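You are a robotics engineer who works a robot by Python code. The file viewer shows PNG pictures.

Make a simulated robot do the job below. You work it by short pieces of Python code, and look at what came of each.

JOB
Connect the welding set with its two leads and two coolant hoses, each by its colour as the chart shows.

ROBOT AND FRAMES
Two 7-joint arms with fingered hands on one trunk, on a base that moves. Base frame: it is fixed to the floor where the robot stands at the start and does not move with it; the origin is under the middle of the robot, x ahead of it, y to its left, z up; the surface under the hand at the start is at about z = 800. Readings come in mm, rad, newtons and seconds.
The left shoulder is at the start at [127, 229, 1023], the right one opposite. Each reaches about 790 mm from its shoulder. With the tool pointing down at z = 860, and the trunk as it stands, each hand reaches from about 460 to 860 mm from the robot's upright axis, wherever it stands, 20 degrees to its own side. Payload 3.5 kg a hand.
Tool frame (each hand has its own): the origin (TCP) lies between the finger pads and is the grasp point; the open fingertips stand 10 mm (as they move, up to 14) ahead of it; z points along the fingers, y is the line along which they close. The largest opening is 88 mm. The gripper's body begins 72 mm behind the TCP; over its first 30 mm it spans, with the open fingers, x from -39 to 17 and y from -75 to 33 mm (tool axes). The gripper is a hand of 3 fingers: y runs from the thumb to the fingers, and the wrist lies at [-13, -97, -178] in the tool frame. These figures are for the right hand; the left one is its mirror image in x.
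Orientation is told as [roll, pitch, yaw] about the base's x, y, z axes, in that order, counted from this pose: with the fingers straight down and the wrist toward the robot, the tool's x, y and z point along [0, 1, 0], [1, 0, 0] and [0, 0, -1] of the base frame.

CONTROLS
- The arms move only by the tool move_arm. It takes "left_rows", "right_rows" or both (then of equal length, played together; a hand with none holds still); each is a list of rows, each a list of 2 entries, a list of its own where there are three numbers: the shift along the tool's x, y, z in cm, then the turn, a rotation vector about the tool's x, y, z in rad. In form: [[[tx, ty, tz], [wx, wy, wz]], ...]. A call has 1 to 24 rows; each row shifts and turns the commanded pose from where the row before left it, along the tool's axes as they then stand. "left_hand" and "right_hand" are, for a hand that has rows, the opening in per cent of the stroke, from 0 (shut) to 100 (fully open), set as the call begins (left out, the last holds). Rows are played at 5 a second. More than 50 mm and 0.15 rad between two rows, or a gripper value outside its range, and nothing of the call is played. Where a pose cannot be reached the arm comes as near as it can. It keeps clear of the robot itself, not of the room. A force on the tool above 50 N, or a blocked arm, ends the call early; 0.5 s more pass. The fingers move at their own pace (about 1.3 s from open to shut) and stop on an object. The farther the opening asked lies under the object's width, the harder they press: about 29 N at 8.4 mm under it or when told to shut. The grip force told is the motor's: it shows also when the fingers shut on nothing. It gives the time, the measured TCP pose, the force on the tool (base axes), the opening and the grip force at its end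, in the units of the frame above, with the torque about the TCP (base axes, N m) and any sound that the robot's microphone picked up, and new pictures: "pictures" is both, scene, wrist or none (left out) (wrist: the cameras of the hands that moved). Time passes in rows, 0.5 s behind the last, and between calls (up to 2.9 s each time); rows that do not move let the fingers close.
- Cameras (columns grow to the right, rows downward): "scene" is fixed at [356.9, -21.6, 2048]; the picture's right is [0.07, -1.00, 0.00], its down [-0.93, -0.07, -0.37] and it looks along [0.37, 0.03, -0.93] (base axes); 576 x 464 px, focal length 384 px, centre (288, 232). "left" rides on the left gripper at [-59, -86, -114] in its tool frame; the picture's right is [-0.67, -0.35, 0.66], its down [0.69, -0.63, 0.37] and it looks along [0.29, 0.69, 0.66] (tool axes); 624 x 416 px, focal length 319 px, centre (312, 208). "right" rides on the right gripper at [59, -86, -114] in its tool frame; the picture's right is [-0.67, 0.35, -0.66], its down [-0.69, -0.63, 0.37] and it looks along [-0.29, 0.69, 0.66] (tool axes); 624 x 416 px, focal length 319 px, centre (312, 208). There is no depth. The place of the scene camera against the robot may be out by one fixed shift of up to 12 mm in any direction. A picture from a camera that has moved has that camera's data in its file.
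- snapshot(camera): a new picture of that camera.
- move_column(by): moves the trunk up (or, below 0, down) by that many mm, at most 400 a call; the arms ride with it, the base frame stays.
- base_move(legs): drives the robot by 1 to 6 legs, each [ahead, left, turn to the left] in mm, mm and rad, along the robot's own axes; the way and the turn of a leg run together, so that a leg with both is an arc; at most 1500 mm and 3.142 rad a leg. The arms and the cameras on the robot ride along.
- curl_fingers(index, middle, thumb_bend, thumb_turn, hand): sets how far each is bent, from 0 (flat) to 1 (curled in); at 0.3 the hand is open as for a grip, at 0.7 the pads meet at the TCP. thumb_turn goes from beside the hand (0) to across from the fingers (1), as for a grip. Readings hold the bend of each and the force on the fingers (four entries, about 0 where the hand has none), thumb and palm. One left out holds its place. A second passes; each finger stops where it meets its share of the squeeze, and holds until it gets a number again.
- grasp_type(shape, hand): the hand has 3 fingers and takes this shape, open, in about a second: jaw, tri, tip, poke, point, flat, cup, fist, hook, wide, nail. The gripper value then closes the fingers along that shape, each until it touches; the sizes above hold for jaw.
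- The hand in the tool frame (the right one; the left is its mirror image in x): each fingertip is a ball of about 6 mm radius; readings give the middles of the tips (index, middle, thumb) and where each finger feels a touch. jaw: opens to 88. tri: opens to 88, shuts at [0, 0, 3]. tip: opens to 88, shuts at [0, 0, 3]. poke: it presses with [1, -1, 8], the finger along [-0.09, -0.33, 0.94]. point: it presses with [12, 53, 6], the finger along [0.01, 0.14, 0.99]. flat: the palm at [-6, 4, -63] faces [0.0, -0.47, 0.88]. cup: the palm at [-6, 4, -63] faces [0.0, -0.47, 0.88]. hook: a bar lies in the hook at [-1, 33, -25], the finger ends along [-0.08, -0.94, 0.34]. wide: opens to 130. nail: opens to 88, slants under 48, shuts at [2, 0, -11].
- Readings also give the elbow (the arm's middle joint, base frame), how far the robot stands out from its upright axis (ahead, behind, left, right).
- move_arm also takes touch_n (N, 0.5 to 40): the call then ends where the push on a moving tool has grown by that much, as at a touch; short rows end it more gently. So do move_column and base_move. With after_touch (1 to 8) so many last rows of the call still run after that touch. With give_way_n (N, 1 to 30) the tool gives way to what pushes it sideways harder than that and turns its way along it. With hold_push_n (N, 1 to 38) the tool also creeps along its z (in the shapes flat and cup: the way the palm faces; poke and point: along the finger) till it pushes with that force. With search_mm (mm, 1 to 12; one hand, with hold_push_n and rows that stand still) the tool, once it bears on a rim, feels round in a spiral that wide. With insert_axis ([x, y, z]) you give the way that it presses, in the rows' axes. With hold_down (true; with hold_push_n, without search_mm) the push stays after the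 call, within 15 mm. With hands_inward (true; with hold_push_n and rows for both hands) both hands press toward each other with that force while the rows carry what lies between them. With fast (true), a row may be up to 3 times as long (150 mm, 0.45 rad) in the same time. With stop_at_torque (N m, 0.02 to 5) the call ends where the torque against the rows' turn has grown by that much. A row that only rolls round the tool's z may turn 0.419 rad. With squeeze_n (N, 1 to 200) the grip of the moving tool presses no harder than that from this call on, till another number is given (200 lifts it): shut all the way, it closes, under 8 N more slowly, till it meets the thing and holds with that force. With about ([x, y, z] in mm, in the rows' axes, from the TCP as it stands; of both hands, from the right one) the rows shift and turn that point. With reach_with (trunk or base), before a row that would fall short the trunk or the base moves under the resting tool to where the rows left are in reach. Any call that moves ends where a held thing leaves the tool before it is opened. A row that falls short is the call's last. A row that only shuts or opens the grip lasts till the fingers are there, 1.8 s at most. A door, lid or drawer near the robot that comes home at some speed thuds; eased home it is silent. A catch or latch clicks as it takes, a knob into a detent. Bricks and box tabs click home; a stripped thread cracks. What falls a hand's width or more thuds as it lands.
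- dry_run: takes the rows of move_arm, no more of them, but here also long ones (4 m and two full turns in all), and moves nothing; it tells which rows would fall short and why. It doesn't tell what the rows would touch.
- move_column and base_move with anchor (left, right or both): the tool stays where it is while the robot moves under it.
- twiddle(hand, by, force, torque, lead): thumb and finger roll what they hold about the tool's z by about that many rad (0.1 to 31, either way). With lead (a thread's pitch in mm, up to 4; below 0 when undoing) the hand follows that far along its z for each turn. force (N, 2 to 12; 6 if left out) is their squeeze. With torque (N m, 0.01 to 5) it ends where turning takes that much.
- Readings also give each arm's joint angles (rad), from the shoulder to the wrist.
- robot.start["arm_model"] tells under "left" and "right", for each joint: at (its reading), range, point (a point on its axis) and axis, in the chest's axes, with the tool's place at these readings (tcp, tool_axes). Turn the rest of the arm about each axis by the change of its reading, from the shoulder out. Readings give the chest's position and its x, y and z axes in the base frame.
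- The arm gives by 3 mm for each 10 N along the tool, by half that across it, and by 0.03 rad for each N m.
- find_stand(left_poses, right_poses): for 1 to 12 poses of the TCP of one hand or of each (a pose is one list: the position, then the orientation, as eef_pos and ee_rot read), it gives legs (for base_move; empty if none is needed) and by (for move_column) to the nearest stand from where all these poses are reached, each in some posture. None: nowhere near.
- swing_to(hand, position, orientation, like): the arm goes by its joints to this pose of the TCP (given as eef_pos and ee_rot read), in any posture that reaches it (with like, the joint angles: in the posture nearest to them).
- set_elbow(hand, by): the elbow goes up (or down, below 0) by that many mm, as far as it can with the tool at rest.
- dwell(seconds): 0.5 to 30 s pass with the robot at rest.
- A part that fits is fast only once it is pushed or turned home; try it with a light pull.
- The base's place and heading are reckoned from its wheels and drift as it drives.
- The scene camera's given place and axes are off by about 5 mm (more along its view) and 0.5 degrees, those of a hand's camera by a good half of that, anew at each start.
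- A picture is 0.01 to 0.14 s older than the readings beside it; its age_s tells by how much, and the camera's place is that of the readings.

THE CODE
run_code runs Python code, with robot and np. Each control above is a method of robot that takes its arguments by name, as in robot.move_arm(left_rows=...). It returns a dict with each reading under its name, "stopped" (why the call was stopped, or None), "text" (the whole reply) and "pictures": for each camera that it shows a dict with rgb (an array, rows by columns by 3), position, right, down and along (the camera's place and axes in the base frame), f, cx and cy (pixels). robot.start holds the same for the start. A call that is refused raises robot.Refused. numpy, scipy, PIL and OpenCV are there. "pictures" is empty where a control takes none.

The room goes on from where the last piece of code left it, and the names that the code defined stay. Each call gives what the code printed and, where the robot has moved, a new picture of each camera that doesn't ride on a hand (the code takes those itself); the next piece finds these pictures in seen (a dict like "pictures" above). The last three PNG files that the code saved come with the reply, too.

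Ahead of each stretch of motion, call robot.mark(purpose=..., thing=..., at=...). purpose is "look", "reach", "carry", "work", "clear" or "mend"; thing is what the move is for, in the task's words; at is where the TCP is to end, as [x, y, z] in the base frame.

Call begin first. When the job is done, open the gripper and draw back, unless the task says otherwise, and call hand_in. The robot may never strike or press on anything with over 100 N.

Request:
begin()

```text
The code runs in /workdir/runs/start0.
t: 0.0
left_eef_pos: [429.9, 71.9, 1191.8]
left_ee_rot: [-0.001, 0.0, -0.001]
left_wrist_force: [0.0, -0.4, 0.2]
left_wrist_torque: [-0.01, -0.01, -0.02]
left_finger_gap: 87.9
left_gripper_force: 0.1
left_shape: jaw
left_bend: [0.3, 0.3, 0.3, 0.97]
left_finger forces: [0.1, 0.0, 0.1, 0.0, 0.1, 0.0]
left_fingertips: [[-5.5, 49.0, 2.8], [9.7, 49.7, 2.7], [0.5, -49.9, 0.8]]
left_joint angles: [2.862, 1.077, -1.426, 1.716, 2.669, -2.155, 2.018]
left_elbow: [274.5, 347.4, 1259.3]
right_eef_pos: [409.0, -228.7, 1186.2]
right_ee_rot: [0.001, 0.002, 0.002]
right_wrist_force: [-0.2, 0.0, 0.1]
right_wrist_torque: [0.01, -0.03, 0.0]
right_finger_gap: 87.3
right_gripper_force: 0.1
right_shape: jaw
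right_bend: [0.3, 0.3, 0.3, 0.97]
right_finger forces: [0.0, 0.0, 0.1, 0.0, 0.0, 0.0]
right_fingertips: [[4.7, 49.3, 1.7], [-8.9, 49.9, 2.8], [-0.6, -50.1, 1.1]]
right_joint angles: [2.763, 1.536, -1.292, 1.906, -2.114, 2.37, -3.011]
right_elbow: [227.9, -454.2, 1192.4]
trunk travel left (down, up): [-94.0, 361.0]
robot x, y, heading: [-0.5, 0.2, -0.006]
stands out: [494.0, 242.0, 404.0, 524.0]
chest position: [74.2, -1.7, 1000.4]
chest axes: [[0.9411, 0.0002, -0.3382], [0.0, 1.0, 0.0006], [0.3382, -0.0006, 0.9411]]
at 0 s; pictures: scene
```

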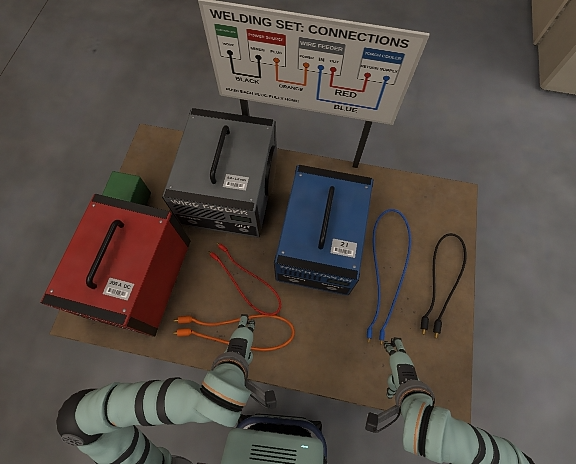

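```python
from PIL import Image
import json
print(robot.start.keys())
P={}
for c in ['scene','left','right']:
    r=robot.snapshot(camera=c)
    p=r['pictures'][c]; P[c]=p
    print(c,{k:v for k,v in p.items() if k!='rgb'})
    im=Image.fromarray(p['rgb']); im.resize((im.width*2+im.width//2,im.height*2+im.height//2),Image.LANCZOS).save(f'{c}0.png')
print(robot.start['arm_model'])
print(robot.start['text'])
```

```text
dict_keys(['stopped', 'text', 't', 'left_eef_pos', 'left_ee_rot', 'left_wrist_force', 'left_wrist_torque', 'left_finger_gap', 'left_gripper_force', 'left_shape', 'left_bend', 'left_finger forces', 'left_fingertips', 'left_joint angles', 'left_elbow', 'right_eef_pos', 'right_ee_rot', 'right_wrist_force', 'right_wrist_torque', 'right_finger_gap', 'right_gripper_force', 'right_shape', 'right_bend', 'right_finger forces', 'right_fingertips', 'right_joint angles', 'right_elbow', 'trunk travel left (down, up)', 'robot x, y, heading', 'stands out', 'chest position', 'chest axes', 'pictures', 'arm_model'])
scene {'position': array([ 356.9,  -21.6, 2048. ]), 'right': array([ 0.0733, -0.9973,  0.    ]), 'down': array([-0.9257, -0.0681, -0.3721]), 'along': array([ 0.3711,  0.0273, -0.9282]), 'f': 383.9, 'cx': 288.0, 'cy': 232.0, 'age_s': 0.07}
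left {'position': array([ 344.7,   11.5, 1305. ]), 'right': array([-0.3484, -0.6712, -0.6544]), 'down': array([-0.6309,  0.6841, -0.3659]), 'along': array([ 0.6933,  0.2853, -0.6618]), 'f': 319.0, 'cx': 312.0, 'cy': 208.0, 'age_s': 0.025}
right {'position': array([ 321.7, -169.5, 1300. ]), 'right': array([ 0.3493, -0.6713,  0.6537]), 'down': array([-0.6289, -0.6851, -0.3675]), 'along': array([ 0.6946, -0.2828, -0.6615]), 'f': 319.0, 'cx': 312.0, 'cy': 208.0, 'age_s': 0.022}
{'left': {'at': [2.86269, 1.07722, -1.42681, 1.71618, 2.66878, -2.15635, 2.0183], 'range': [[-1.15192, 2.96706], [-0.40143, 2.56563], [-2.56563, 2.56563], [0.03491, 2.51327], [-2.86234, 2.86234], [-2.86234, 2.86234], [-3.00197, 3.00197]], 'point': [[36.0, 173.6, 0.1], [41.3, 229.5, 37.5], [58.8, 271.8, 115.4], [100.9, 344.9, 310.6], [108.8, 268.5, 368.1], [113.2, 85.6, 433.8], [159.3, 85.5, 403.8]], 'axis': [[0.0009, -0.9555, -0.295], [-0.9624, -0.081, 0.2594], [-0.193, -0.468, -0.8624], [0.9799, -0.0461, -0.1943], [-0.0227, 0.941, -0.3376], [-0.845, 0.3741, -0.3822], [-0.8382, 0.001, 0.5454]], 'slides': [False, False, False, False, False, False, False], 'tcp': [264.9, 72.7, 299.7], 'tool_axes': [[0.0001, 1.0, -0.0017], [0.94, 0.0005, 0.3412], [0.3412, -0.0017, -0.94]]}, 'right': {'at': [2.76321, 1.53624, -1.29172, 1.90573, -2.11412, 2.37051, -3.01139], 'range': [[-1.15192, 2.96706], [-0.40143, 2.56563], [-2.56563, 2.56563], [0.03491, 2.51327], [-2.86234, 2.86234], [-2.86234, 2.86234], [-3.00197, 3.00197]], 'point': [[35.9, -172.4, 0.3], [43.1, -228.4, 37.1], [53.9, -301.8, 88.7], [81.2, -456.1, 232.6], [88.2, -398.1, 308.7], [94.6, -239.5, 420.9], [140.7, -239.5, 390.9]], 'axis': [[-0.0013, -0.9552, 0.2961], [0.9306, -0.1096, -0.3494], [0.119, -0.8119, 0.5715], [-0.99, -0.0527, 0.1312], [0.0331, 0.8159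, 0.5772], [0.3578, 0.8585, -0.3675], [0.8379, -0.0003, -0.5458]], 'slides': [False, False, False, False, False, False, False], 'tcp': [246.3, -226.9, 286.7], 'tool_axes': [[0.0001, 1.0, -0.0003], [0.9402, 0.0, 0.3407], [0.3407, -0.0003, -0.9402]]}}
t: 0.0
left_eef_pos: [429.9, 71.9, 1191.8]
left_ee_rot: [-0.001, 0.0, -0.001]
left_wrist_force: [0.0, -0.4, 0.2]
left_wrist_torque: [-0.01, -0.01, -0.02]
left_finger_gap: 87.9
left_gripper_force: 0.1
left_shape: jaw
left_bend: [0.3, 0.3, 0.3, 0.97]
left_finger forces: [0.1, 0.0, 0.1, 0.0, 0.1, 0.0]
left_fingertips: [[-5.5, 49.0, 2.8], [9.7, 49.7, 2.7], [0.5, -49.9, 0.8]]
left_joint angles: [2.862, 1.077, -1.426, 1.716, 2.669, -2.155, 2.018]
left_elbow: [274.5, 347.4, 1259.3]
right_eef_pos: [409.0, -228.7, 1186.2]
right_ee_rot: [0.001, 0.002, 0.002]
right_wrist_force: [-0.2, 0.0, 0.1]
right_wrist_torque: [0.01, -0.03, 0.0]
right_finger_gap: 87.3
right_gripper_force: 0.1
right_shape: jaw
right_bend: [0.3, 0.3, 0.3, 0.97]
right_finger forces: [0.0, 0.0, 0.1, 0.0, 0.0, 0.0]
right_fingertips: [[4.7, 49.3, 1.7], [-8.9, 49.9, 2.8], [-0.6, -50.1, 1.1]]
right_joint angles: [2.763, 1.536, -1.292, 1.906, -2.114, 2.37, -3.011]
right_elbow: [227.9, -454.2, 1192.4]
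trunk travel left (down, up): [-94.0, 361.0]
robot x, y, heading: [-0.5, 0.2, -0.006]
stands out: [494.0, 242.0, 404.0, 524.0]
chest position: [74.2, -1.7, 1000.4]
chest axes: [[0.9411, 0.0002, -0.3382], [0.0, 1.0, 0.0006], [0.3382, -0.0006, 0.9411]]
at 0 s; pictures: scene0.png, left0.png, right0.png
```

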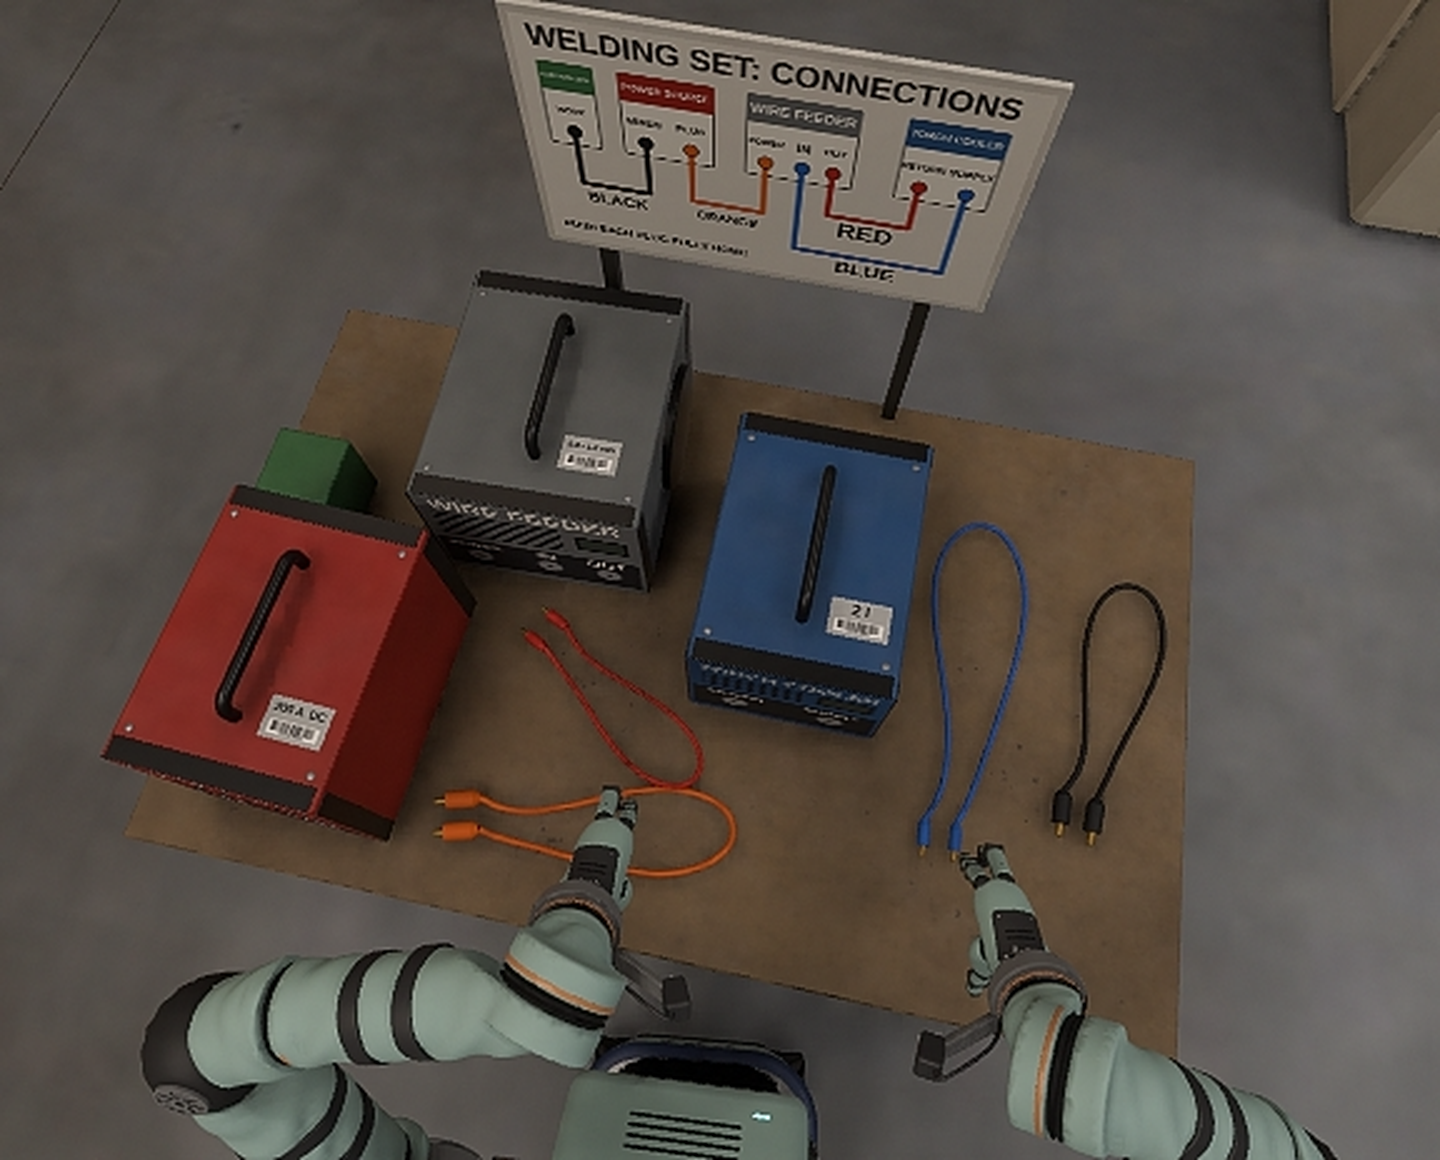

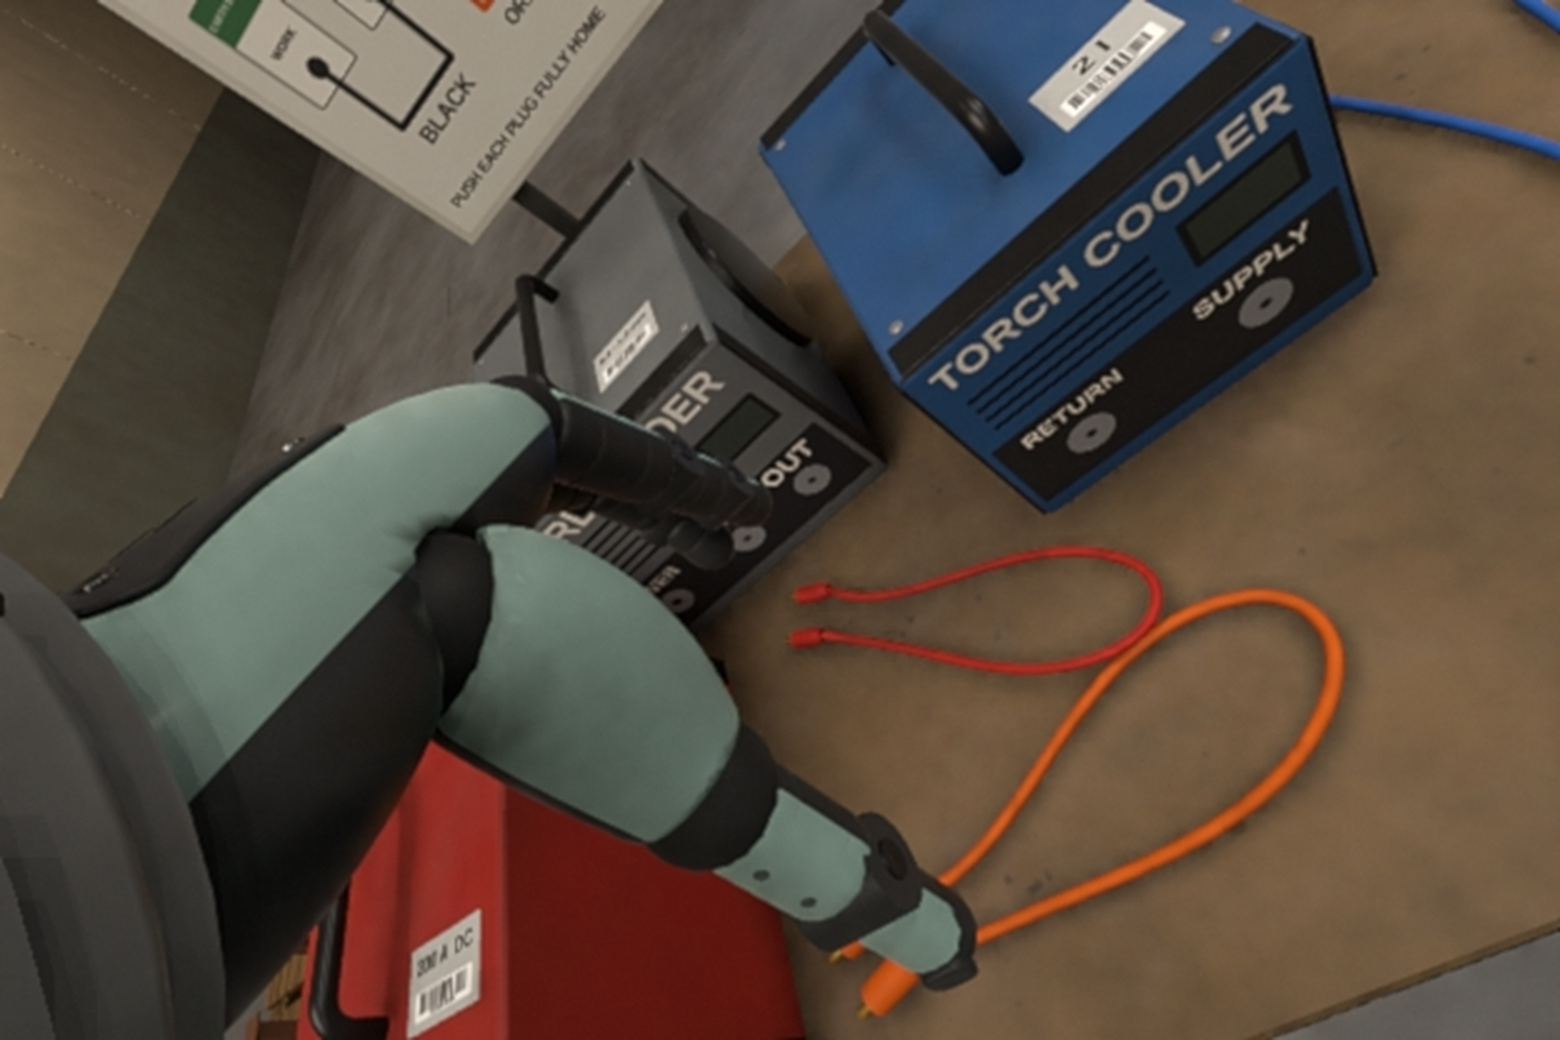

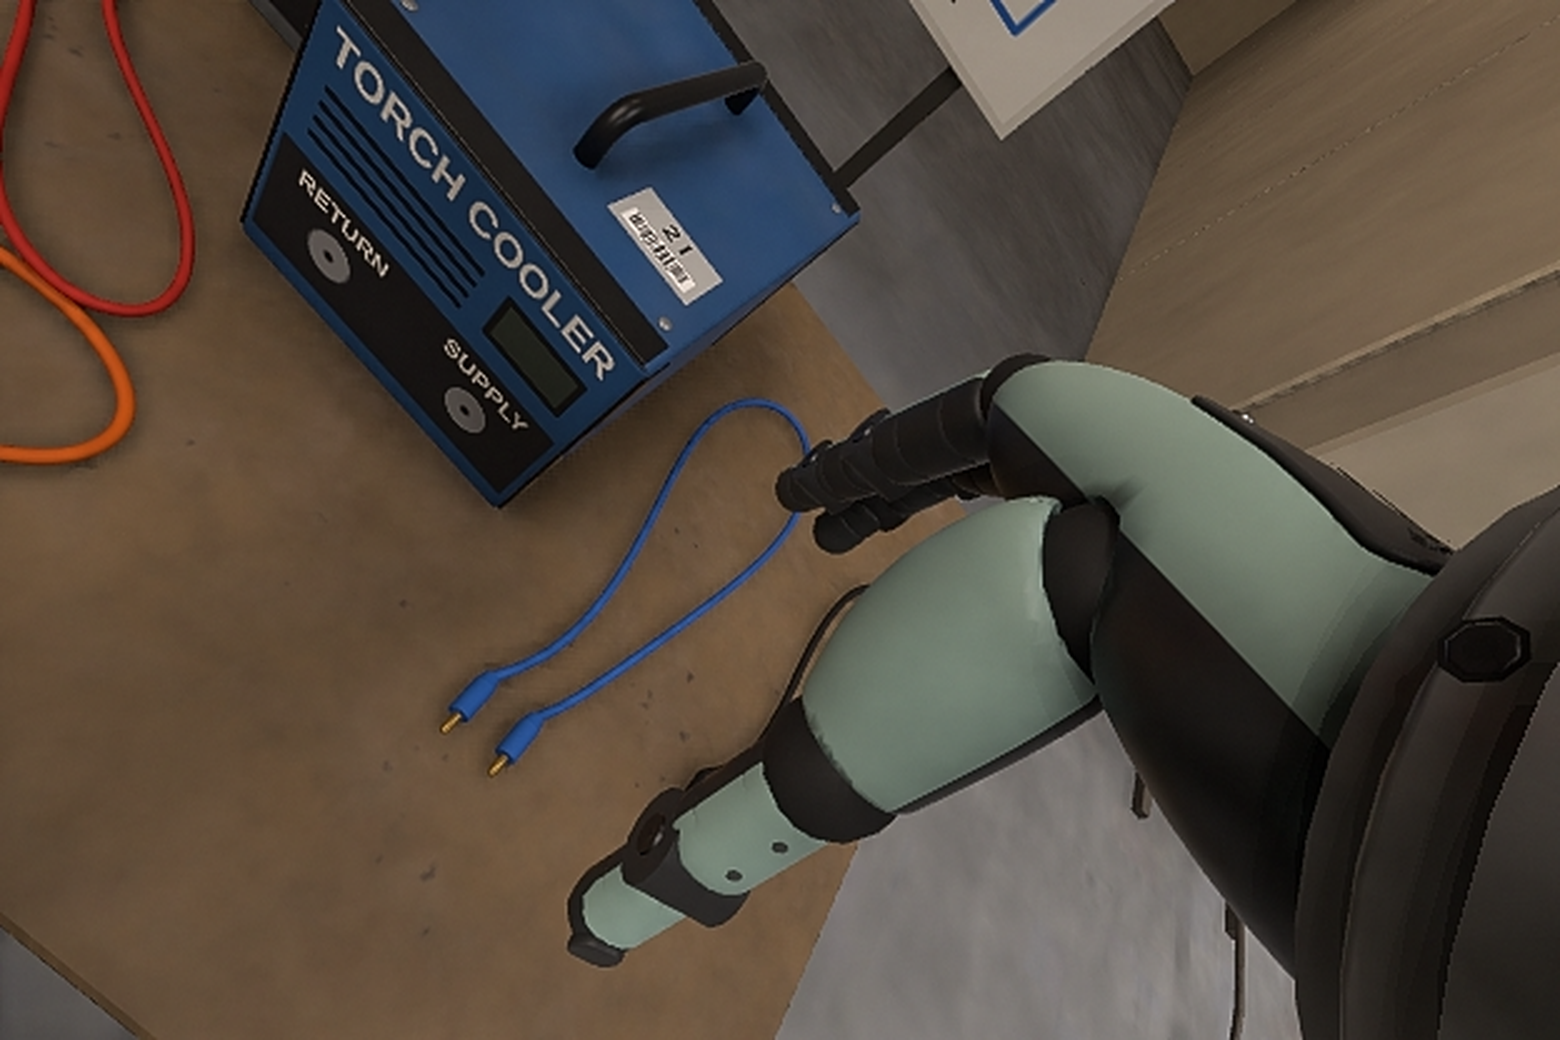

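```python
def crop(p,box,s,name,grid=True,gam=1.0):
    from PIL import ImageDraw
    a=p['rgb'] if isinstance(p,dict) else p
    if gam!=1.0: a=(255*(a/255.)**gam).astype(np.uint8)
    im=Image.fromarray(a).crop(box); im=im.resize((im.width*s,im.height*s),Image.BICUBIC)
    if grid:
        d=ImageDraw.Draw(im); st=10 if s>=6 else 20
        for u in range((box[0]//st+1)*st,box[2],st):
            x=(u-box[0]+.5)*s; d.line([(x,0),(x,8)],fill='yellow'); d.text((x+2,8),str(u),fill='yellow')
        for v in range((box[1]//st+1)*st,box[3],st):
            y=(v-box[1]+.5)*s; d.line([(0,y),(8,y)],fill='yellow'); d.text((10,y-5),str(v),fill='yellow')
    im.save(name)
def ray(p,u,v):
    d=p['along']+p['right']*(u-p['cx'])/p['f']+p['down']*(v-p['cy'])/p['f']
    return np.array(p['position'],float),d/np.linalg.norm(d)
def onz(p,u,v,z):
    o,d=ray(p,u,v); return o+d*(z-o[2])/d[2]
def proj(p,X):
    q=np.array(X,float)-p['position']; z=q@p['along']
    return np.array([p['cx']+p['f']*(q@p['right'])/z,p['cy']+p['f']*(q@p['down'])/z])
def tri(obs):
    A=np.zeros((3,3));b=np.zeros(3)
    for p,u,v in obs:
        o,d=ray(p,u,v); M=np.eye(3)-np.outer(d,d); A+=M;b+=M@o
    X=np.linalg.solve(A,b)
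    return X,[np.round(proj(p,X)-[u,v],1) for p,u,v in obs]
np.set_printoptions(precision=1,suppress=True)
crop(P['scene'],(190,0,440,130),6,'a.png',gam=.8)
crop(P['scene'],(30,150,230,360),6,'b.png',gam=.7)
crop(P['scene'],(150,170,380,360),6,'c.png',gam=.7)
S=P['scene']
for n,(u,v) in dict(tFL=(51,334),tBL=(139,124),tBR=(478,184),tFRish=(471,410),redFR=(155,336),redBR=(190,243),feedFR=(260,237),coolFL=(275,282),coolFR=(350,295),greenBR=(151,194)).items():
    print(n,onz(S,u,v,800))
```

```text
tFL [454.  737.7 800. ]
tBL [1270.8  635.4  800. ]
tBR [1097.4 -669.6  800. ]
tFRish [ 330.6 -565.5  800. ]
redFR [472.  408.2 800. ]
redBR [790.1 350.5 800. ]
feedFR [830. 111. 800.]
coolFL [673.9  45.1 800. ]
coolFR [ 648.3 -204.4  800. ]
greenBR [968.1 524.4 800. ]
at 0 s; pictures: a.png, b.png, c.png
```

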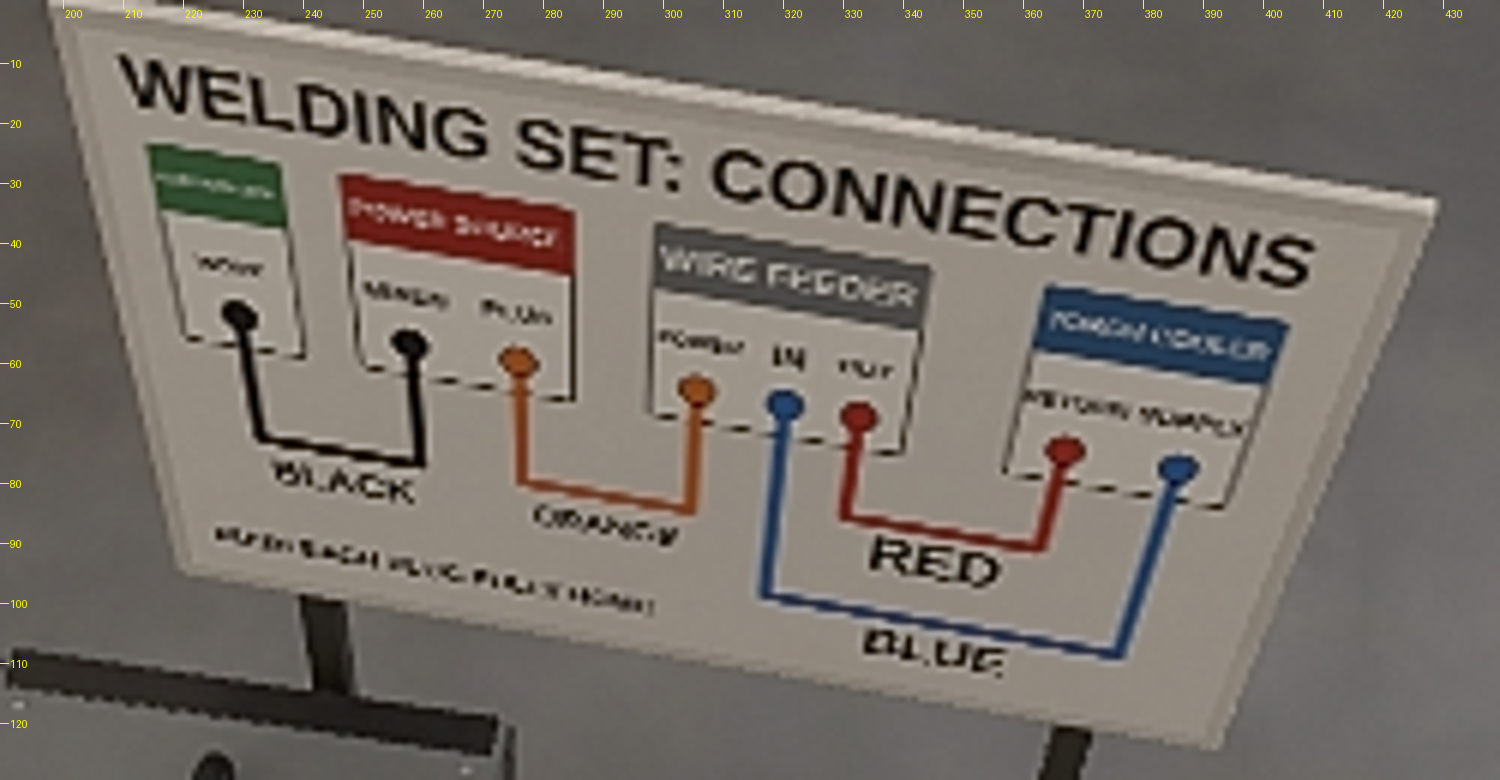

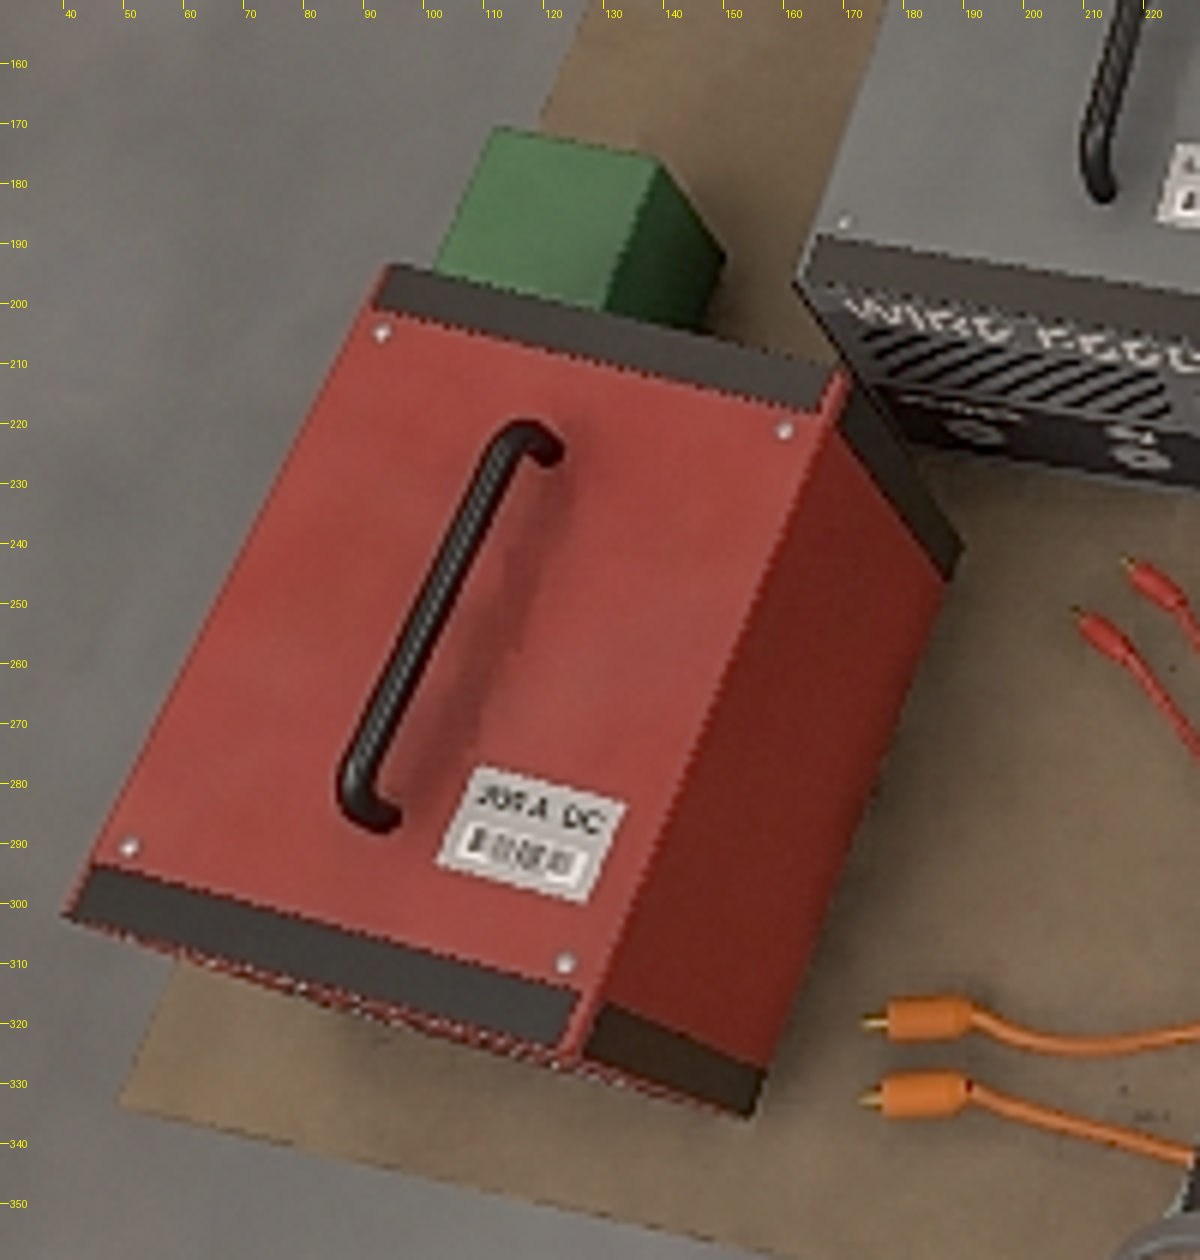

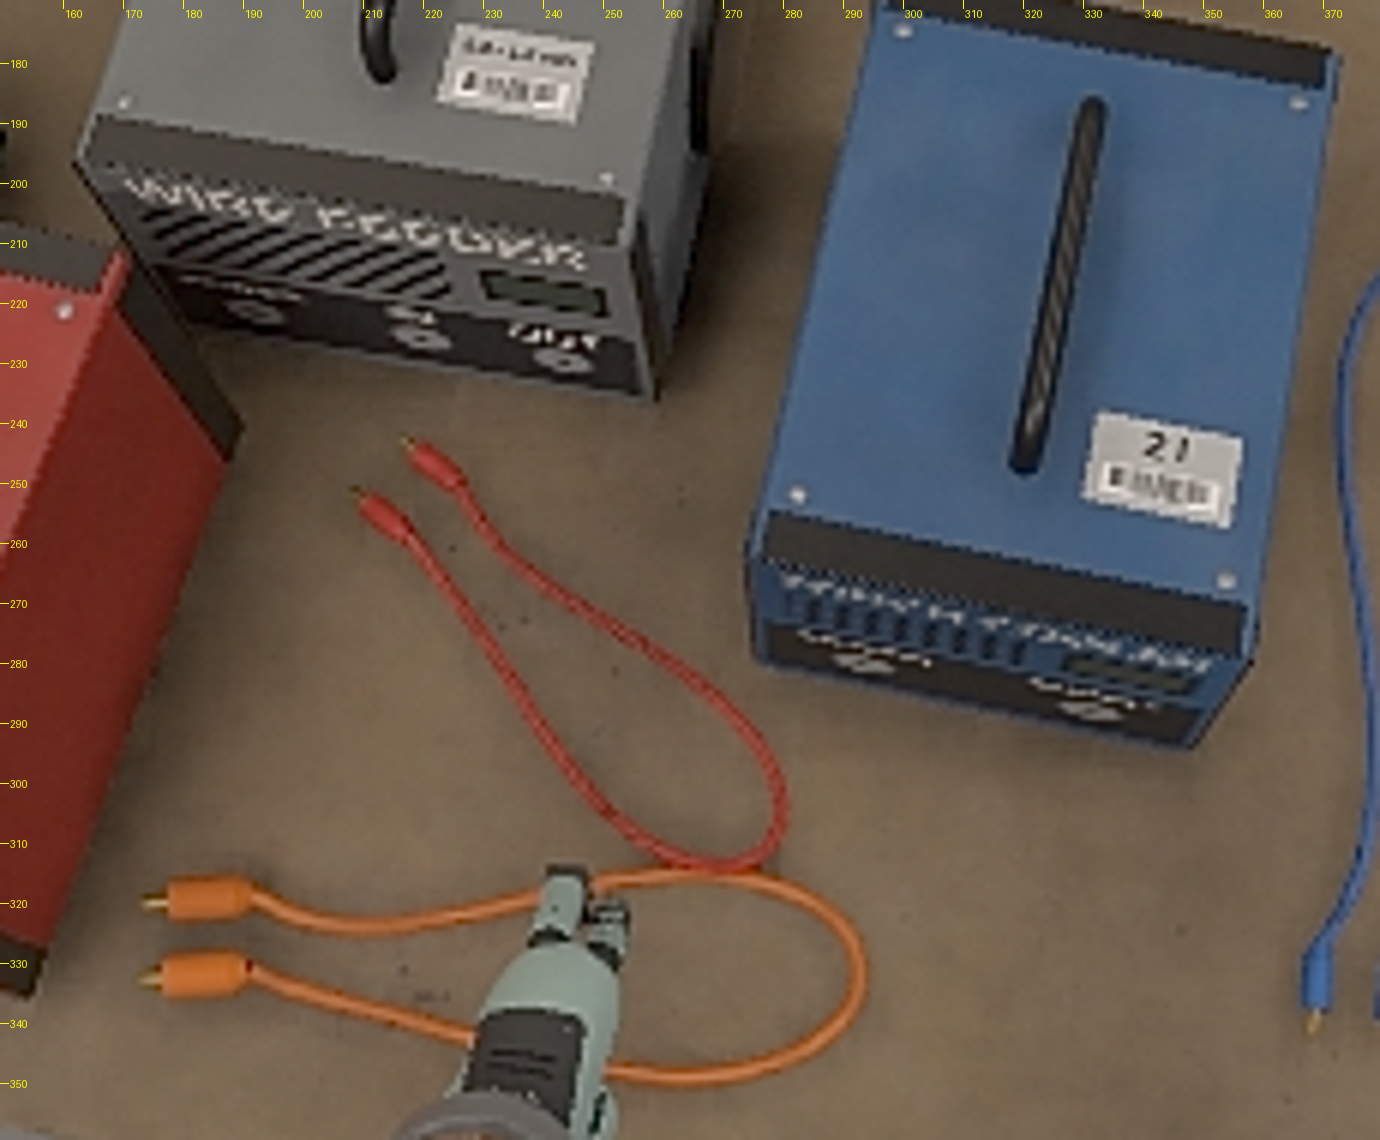

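```python
L0,R0=P['left'],P['right']
def crop(p,box,s,name,grid=True,gam=1.0):
    # labels in edge coordinates (pixel i spans i..i+1)
    from PIL import ImageDraw
    a=p['rgb'] if isinstance(p,dict) else p
    if gam!=1.0: a=(255*(a/255.)**gam).astype(np.uint8)
    im=Image.fromarray(a).crop(box); im=im.resize((im.width*s,im.height*s),Image.BICUBIC)
    if grid:
        d=ImageDraw.Draw(im); st=10 if s>=5 else 20
        for u in range((box[0]//st+1)*st,box[2],st):
            x=(u-box[0])*s; d.line([(x,0),(x,8)],fill='yellow'); d.text((x+2,8),str(u),fill='yellow')
        for v in range((box[1]//st+1)*st,box[3],st):
            y=(v-box[1])*s; d.line([(0,y),(8,y)],fill='yellow'); d.text((10,y-5),str(v),fill='yellow')
    im.save(name)
print('RETURN',tri([(L0,436.8,172.8),(R0,131.6,102.4),(S,294.3,280.2)]))
print('SUPPLY',tri([(L0,506,120.8),(R0,186,164),(S,332,288.3)]))
print('RETURN',tri([(L0,436.8,172.8),(R0,131.6,102.4)]))
print('SUPPLY',tri([(L0,506,120.8),(R0,186,164)]))
print('OUT',tri([(L0,324.8,191.6),(S,243.6,229.8)]))
print('IN',tri([(L0,299.2,215.2),(S,220,226)]))
print('POWER',tri([(L0,271,241),(S,192.6,221.8)]))
print('coolFL',tri([(L0,1047/2.5,513/2.5),(R0,242/2.5,222/2.5),(S,275.8,280.3)]))
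print('coolFR',tri([(L0,1378/2.5,274/2.5),(R0,499/2.5,508/2.5),(S,348.5,294.5)]))
print('cool topFL',tri([(L0,897/2.5,380/2.5),(S,274,262)]))
print('cool screwFR',tri([(L0,1221/2.5,35/2.5),(R0,665/2.5,324/2.5),(S,354.3,266.8)]))
print('feedFR',tri([(L0,887/2.5,464/2.5),(S,259.3,236.7)]))
print('feed screwFR',tri([(L0,686/2.5,328/2.5),(S,251.2,199.5)]))
print('red label TR',tri([(L0,480/2.5,910/2.5),(S,134.3,283.6)]))
print('red label BR',tri([(L0,478/2.5,1000/2.5),(S,127.6,300.3)]))
print('blue tip1',tri([(R0,443/2.5,732/2.5),(S,369,342)]))
print('red tip1',tri([(L0,792/2.5,598/2.5),(S,216.8,243)]))
print('orange tip2',tri([(L0,857/2.5,1017/2.5),(S,173,333.5)]))
crop(L0,(200,150,400,350),6,'a.png',gam=.7)
crop(L0,(60,280,400,416),4,'b.png',gam=.7)
crop(S,(340,190,490,360),7,'c.png',gam=.7)
```

```text
RETURN (array([667.1, -15.3, 856.2]), [array([-0.8, -0.6]), array([2.6, 1.6]), array([-1.1,  0.8])])
SUPPLY (array([ 651. , -134.3,  856.5]), [array([ 0.2, -0.7]), array([2.4, 1.5]), array([-1.6,  0.3])])
RETURN (array([658.5, -14.9, 865.6]), [array([ 0., -0.]), array([0., 0.])])
SUPPLY (array([ 645.1, -130.9,  863.6]), [array([0.1, 0.1]), array([ 0.2, -0.1])])
OUT (array([835.2, 164.8, 843.9]), [array([ 0.1, -0.2]), array([-0.1,  0. ])])
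IN (array([844.2, 247.1, 841.1]), [array([ 0.1, -0.2]), array([-0.2,  0. ])])
POWER (array([852.2, 343.5, 841.3]), [array([ 0.3, -0.6]), array([-0.4,  0.2])])
coolFL (array([674.6,  43.7, 810.5]), [array([-1.2, -0.1]), array([2. , 1.2]), array([-0.5,  0.7])])
coolFR (array([ 646.6, -194.2,  806. ]), [array([-0.7, -0.2]), array([2.4, 1.5]), array([-1.4,  0.4])])
cool topFL (array([683.2,  42.1, 993.2]), [array([-0.3,  0.3]), array([0.2, 0. ])])
cool screwFR (array([ 683.5, -181.5,  998.8]), [array([ 0.3, -1. ]), array([2.1, 2.1]), array([-1.7,  0. ])])
feedFR (array([833.5, 115. , 792.9]), [array([ 0.2, -0.2]), array([-0.2,  0. ])])
feed screwFR (array([ 867.9,  128.2, 1011.9]), [array([ 0.4, -0.5]), array([-0.4,  0. ])])
red label TR (array([ 582.3,  412.4, 1031.6]), [array([ 0.1, -0.4]), array([-0.1,  0.1])])
red label BR (array([ 536.1,  419.4, 1033. ]), [array([ 0.1, -0.3]), array([-0.1,  0.1])])
blue tip1 (array([ 501.4, -259.3,  812.1]), [array([2.6, 1.4]), array([-1.4,  0. ])])
red tip1 (array([800.1, 260.1, 790.7]), [array([ 0. , -0.1]), array([-0.,  0.])])
orange tip2 (array([483.9, 351.1, 805.2]), [array([0.1, 0.4]), array([ 0.1, -0.2])])
at 0 s; pictures: a.png, b.png, c.png
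```

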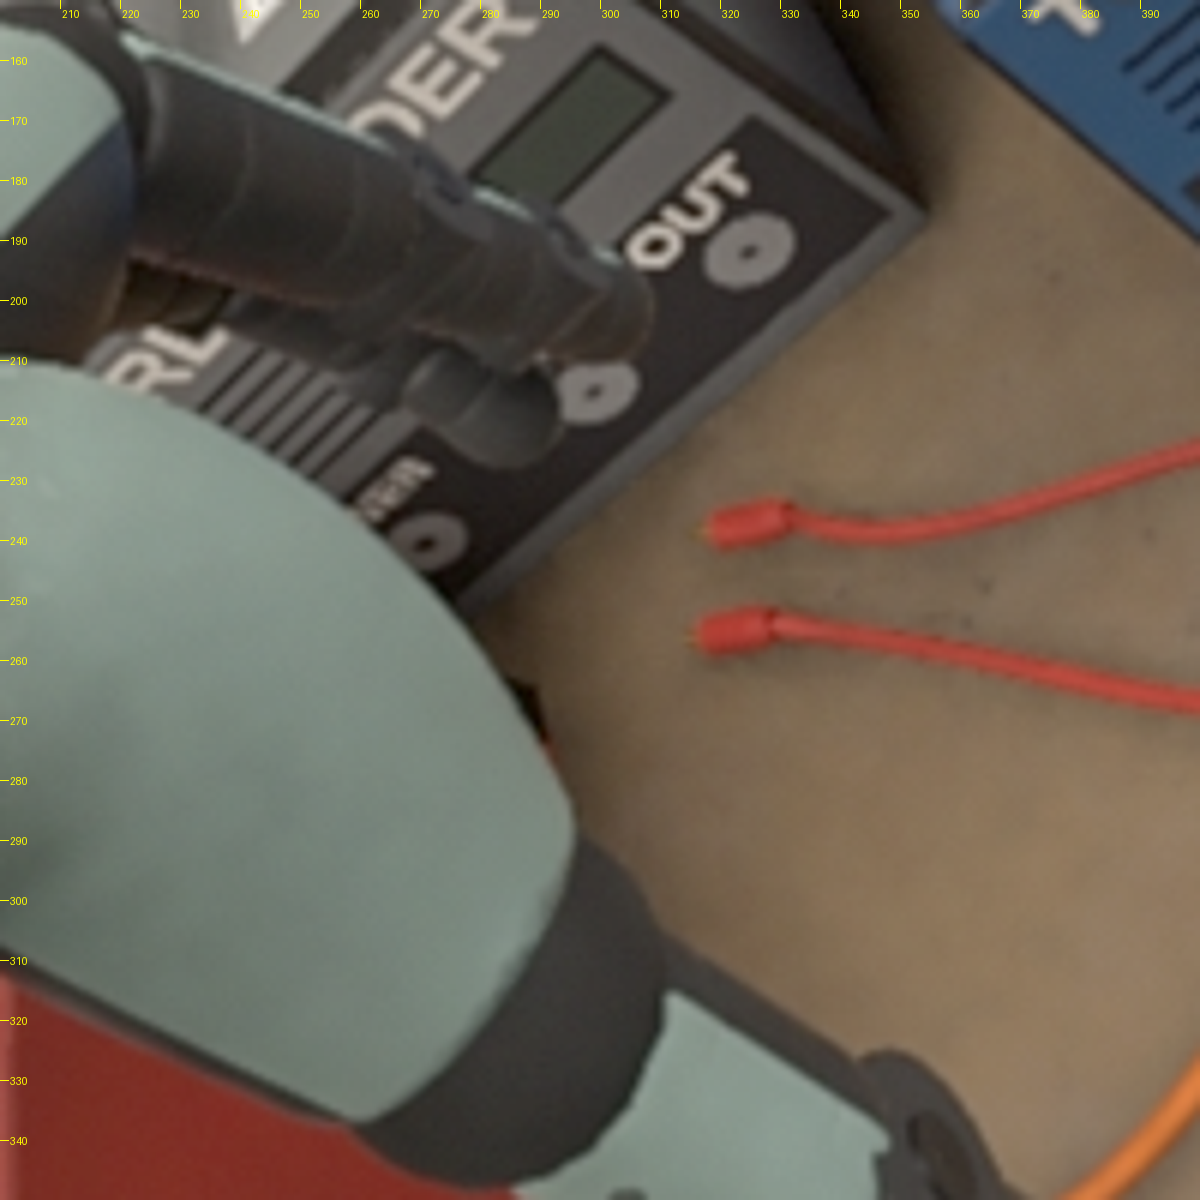

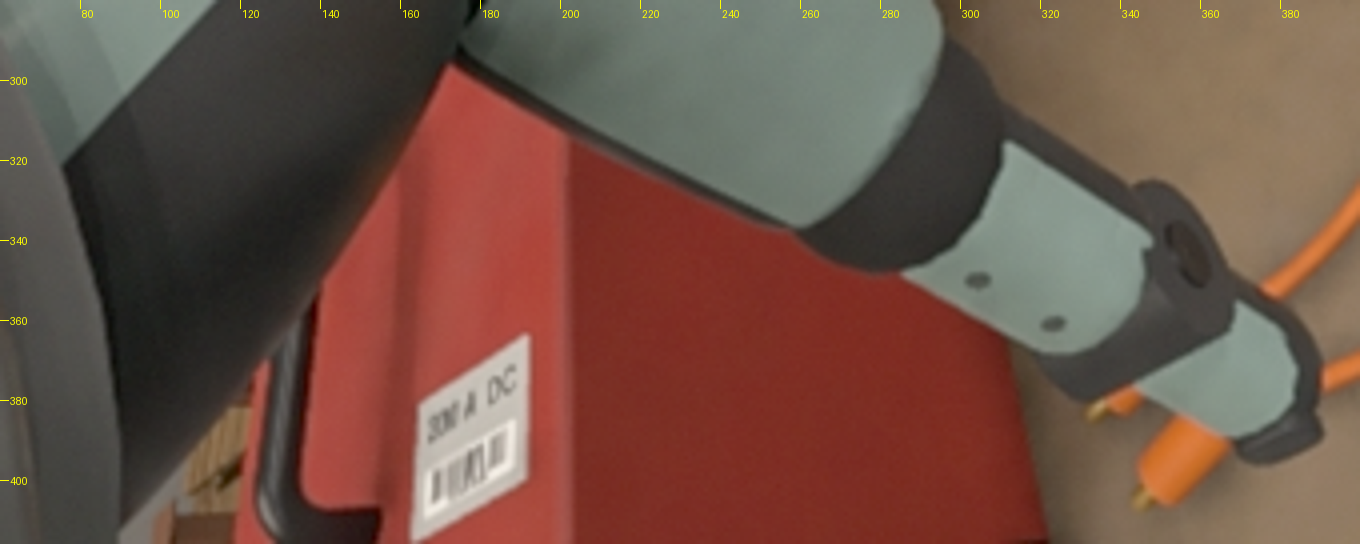

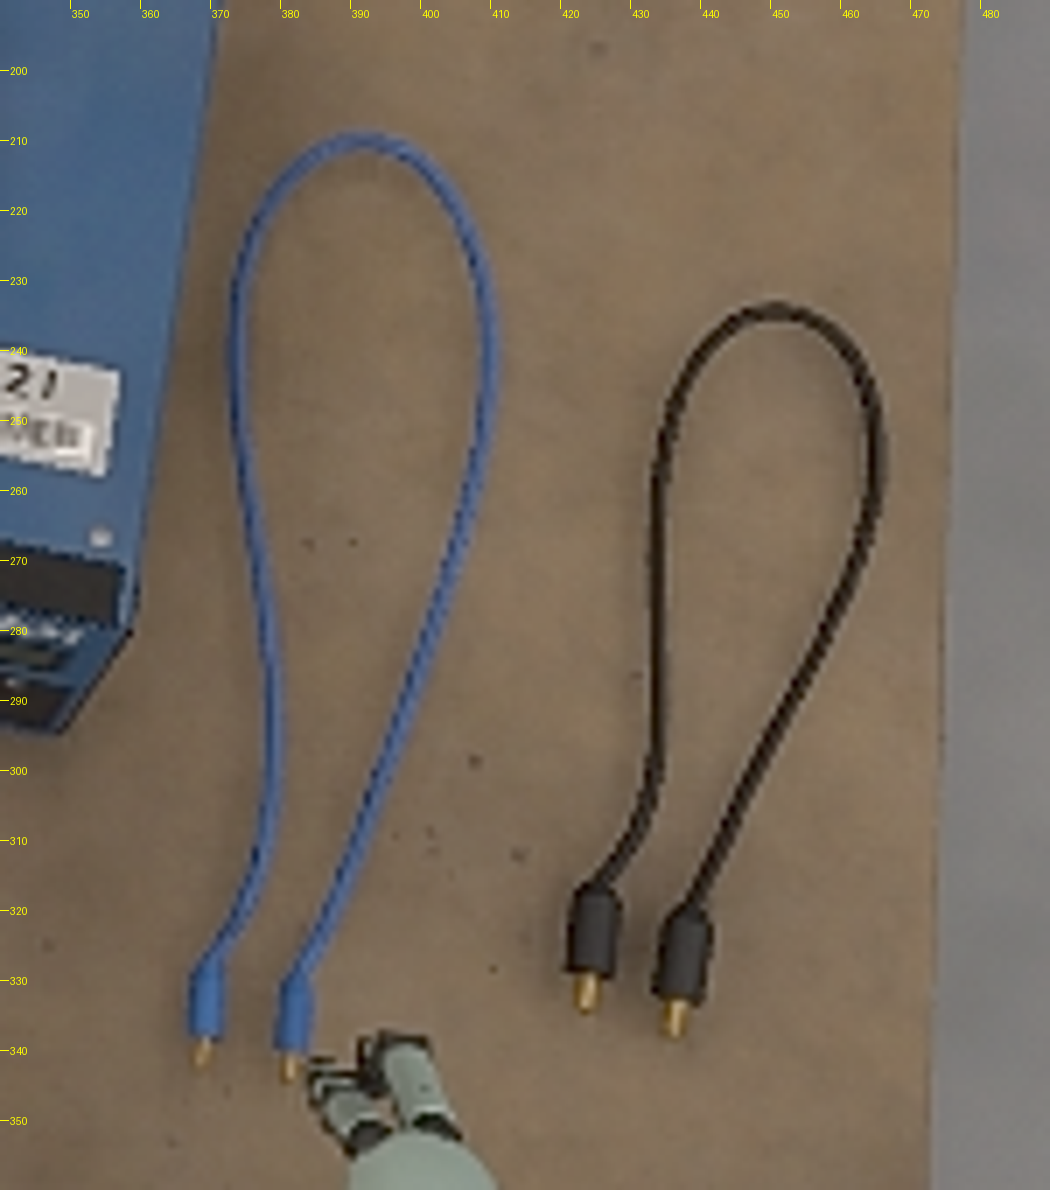

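```python
def pl(pts,z=805):
    X=np.array([onz(S,u,v,z) for u,v in pts]); return X, np.linalg.norm(np.diff(X,axis=0),axis=1).sum()
blk=[(425,316),(431,309),(433.5,300),(434,280),(434,258),(436,247),(442,238),(451,234),(459,237),(464,246),(465.5,256),(463,270),(456,285),(446,303),(438.5,319)]
blu=[(369.5,327),(375,319),(378,308),(379,290),(376.5,268),(374,245),(374,230),(378,219),(385,212),(392,210),(400,213),(407,223),(410,238),(408,256),(403,276),(394,301),(383,329)]
red=[(226.5,250),(233,261),(250,273),(268,285),(278,296),(280.5,305),(276,312.5),(268,314),(257,310),(246,299),(232,279),(218,259)]
org=[(191,319),(200,323),(212,324),(238,320),(262,316),(278,317),(289,323),(293,332),(289,341),(278,347.5),(264,349),(250,348),(228,343),(191,331)]
for n,p in dict(blk=blk,blu=blu,red=red,org=org).items(): print(n,pl(p)[1])
for n,(a,b) in dict(blk1=((425,316),(423.7,334.8)),blk2=((438.5,319),(436.2,338)),blu1=((369.7,327),(368.8,342.4)),blu2=((382.6,329),(381.3,344.7)),red1=((226.5,250.3),(216.3,242.5)),red2=((218,259),(208,251)),org1=((191.5,319),(173.3,320)),org2=((191,331.3),(173,332.8))).items():
    A=onz(S,*a,811);B=onz(S,*b,811); d=B-A; print(n,A,B,np.linalg.norm(d),np.degrees(np.arctan2(d[1],d[0])))
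def height(p,bot,top):
    B=onz(p,*bot,800); best=min(np.arange(800,1200),key=lambda z:np.linalg.norm(proj(p,[B[0],B[1],z])-top)); return B,best
print(height(S,(150.5,192.5),(139.3,175.5)))
print(height(S,(190.3,240.5),(171,211)))
print(height(S,(155,335.5),(125.5,326)))
print(height(S,(259,236.5),(255,211)))
zg=height(S,(150.5,192.5),(139.3,175.5))[1]
for q in [(112,170.5),(139.3,175.5),(101.5,195),(130,201)]: print('green',onz(S,*q,zg))
for q in [(94,193.5),(171,211),(125.5,326),(40,301.5)]: print('red',onz(S,*q,1032))
for q in [(161.5,196.5),(255,211),(276,119),(192,108)]: print('grey',onz(S,*q,1015))
for q in [(273.5,262),(359,279.5),(373,178),(296,164.5)]: print('blue',onz(S,*q,997))
crop(S,(90,150,200,260),10,'a.png',gam=.6)
crop(S,(30,285,180,350),9,'b.png',gam=.6)
```

```text
blk 674.2352611463883
blu 916.5183570781684
red 585.7422122239482
org 706.2714275371997
blk1 [ 595.5 -442.5  811. ] [ 536.4 -435.   811. ] 59.56113673711329 172.75430481451474
blk2 [ 589.1 -484.7  811. ] [ 529.4 -473.4  811. ] 60.725866329482294 169.18115448738337
blu1 [ 548.  -266.3  811. ] [ 500.7 -263.2  811. ] 47.43220364379697 176.3045241710305
blu2 [ 544.8 -306.8  811. ] [ 496.6 -301.9  811. ] 48.439205672130484 174.20715053888827
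red1 [769.1 218.8 811. ] [794.7 257.5 811. ] 46.364286608709655 56.563277630404855
red2 [736.2 243.3 811. ] [762.  281.2 811. ] 45.91823803428572 55.784998308666694
org1 [531.5 299.2 811. ] [524.1 356.3 811. ] 57.654145436408 97.3256277327796
org2 [493.5 294.4 811. ] [484.8 350.  811. ] 56.290064363584534 98.88988585472077
(array([974.1, 527.4, 800. ]), np.int64(919))
(array([799.3, 351. , 800. ]), np.int64(1040))
(array([473.6, 408.5, 800. ]), np.int64(1034))
(array([831.6, 114.7, 800. ]), np.int64(1009))
green [988.3 622.4 919. ]
green [976. 526. 919.]
green [894.2 634.2 919. ]
green [879.4 535.6 919. ]
red [ 843.7  592.1 1032. ]
red [ 803.9  353.3 1032. ]
red [ 469.9  409.8 1032. ]
red [ 516.3  651.2 1032. ]
grey [ 856.8  397.  1015. ]
grey [ 829.6  111.2 1015. ]
grey [1166.1   77.5 1015. ]
grey [1190.2  360.3 1015. ]
blue [681.9  43.9 997. ]
blue [ 648.3 -200.2  997. ]
blue [ 977.9 -242.3  997. ]
blue [1009.1    0.9  997. ]
at 0 s; pictures: a.png, b.png
```

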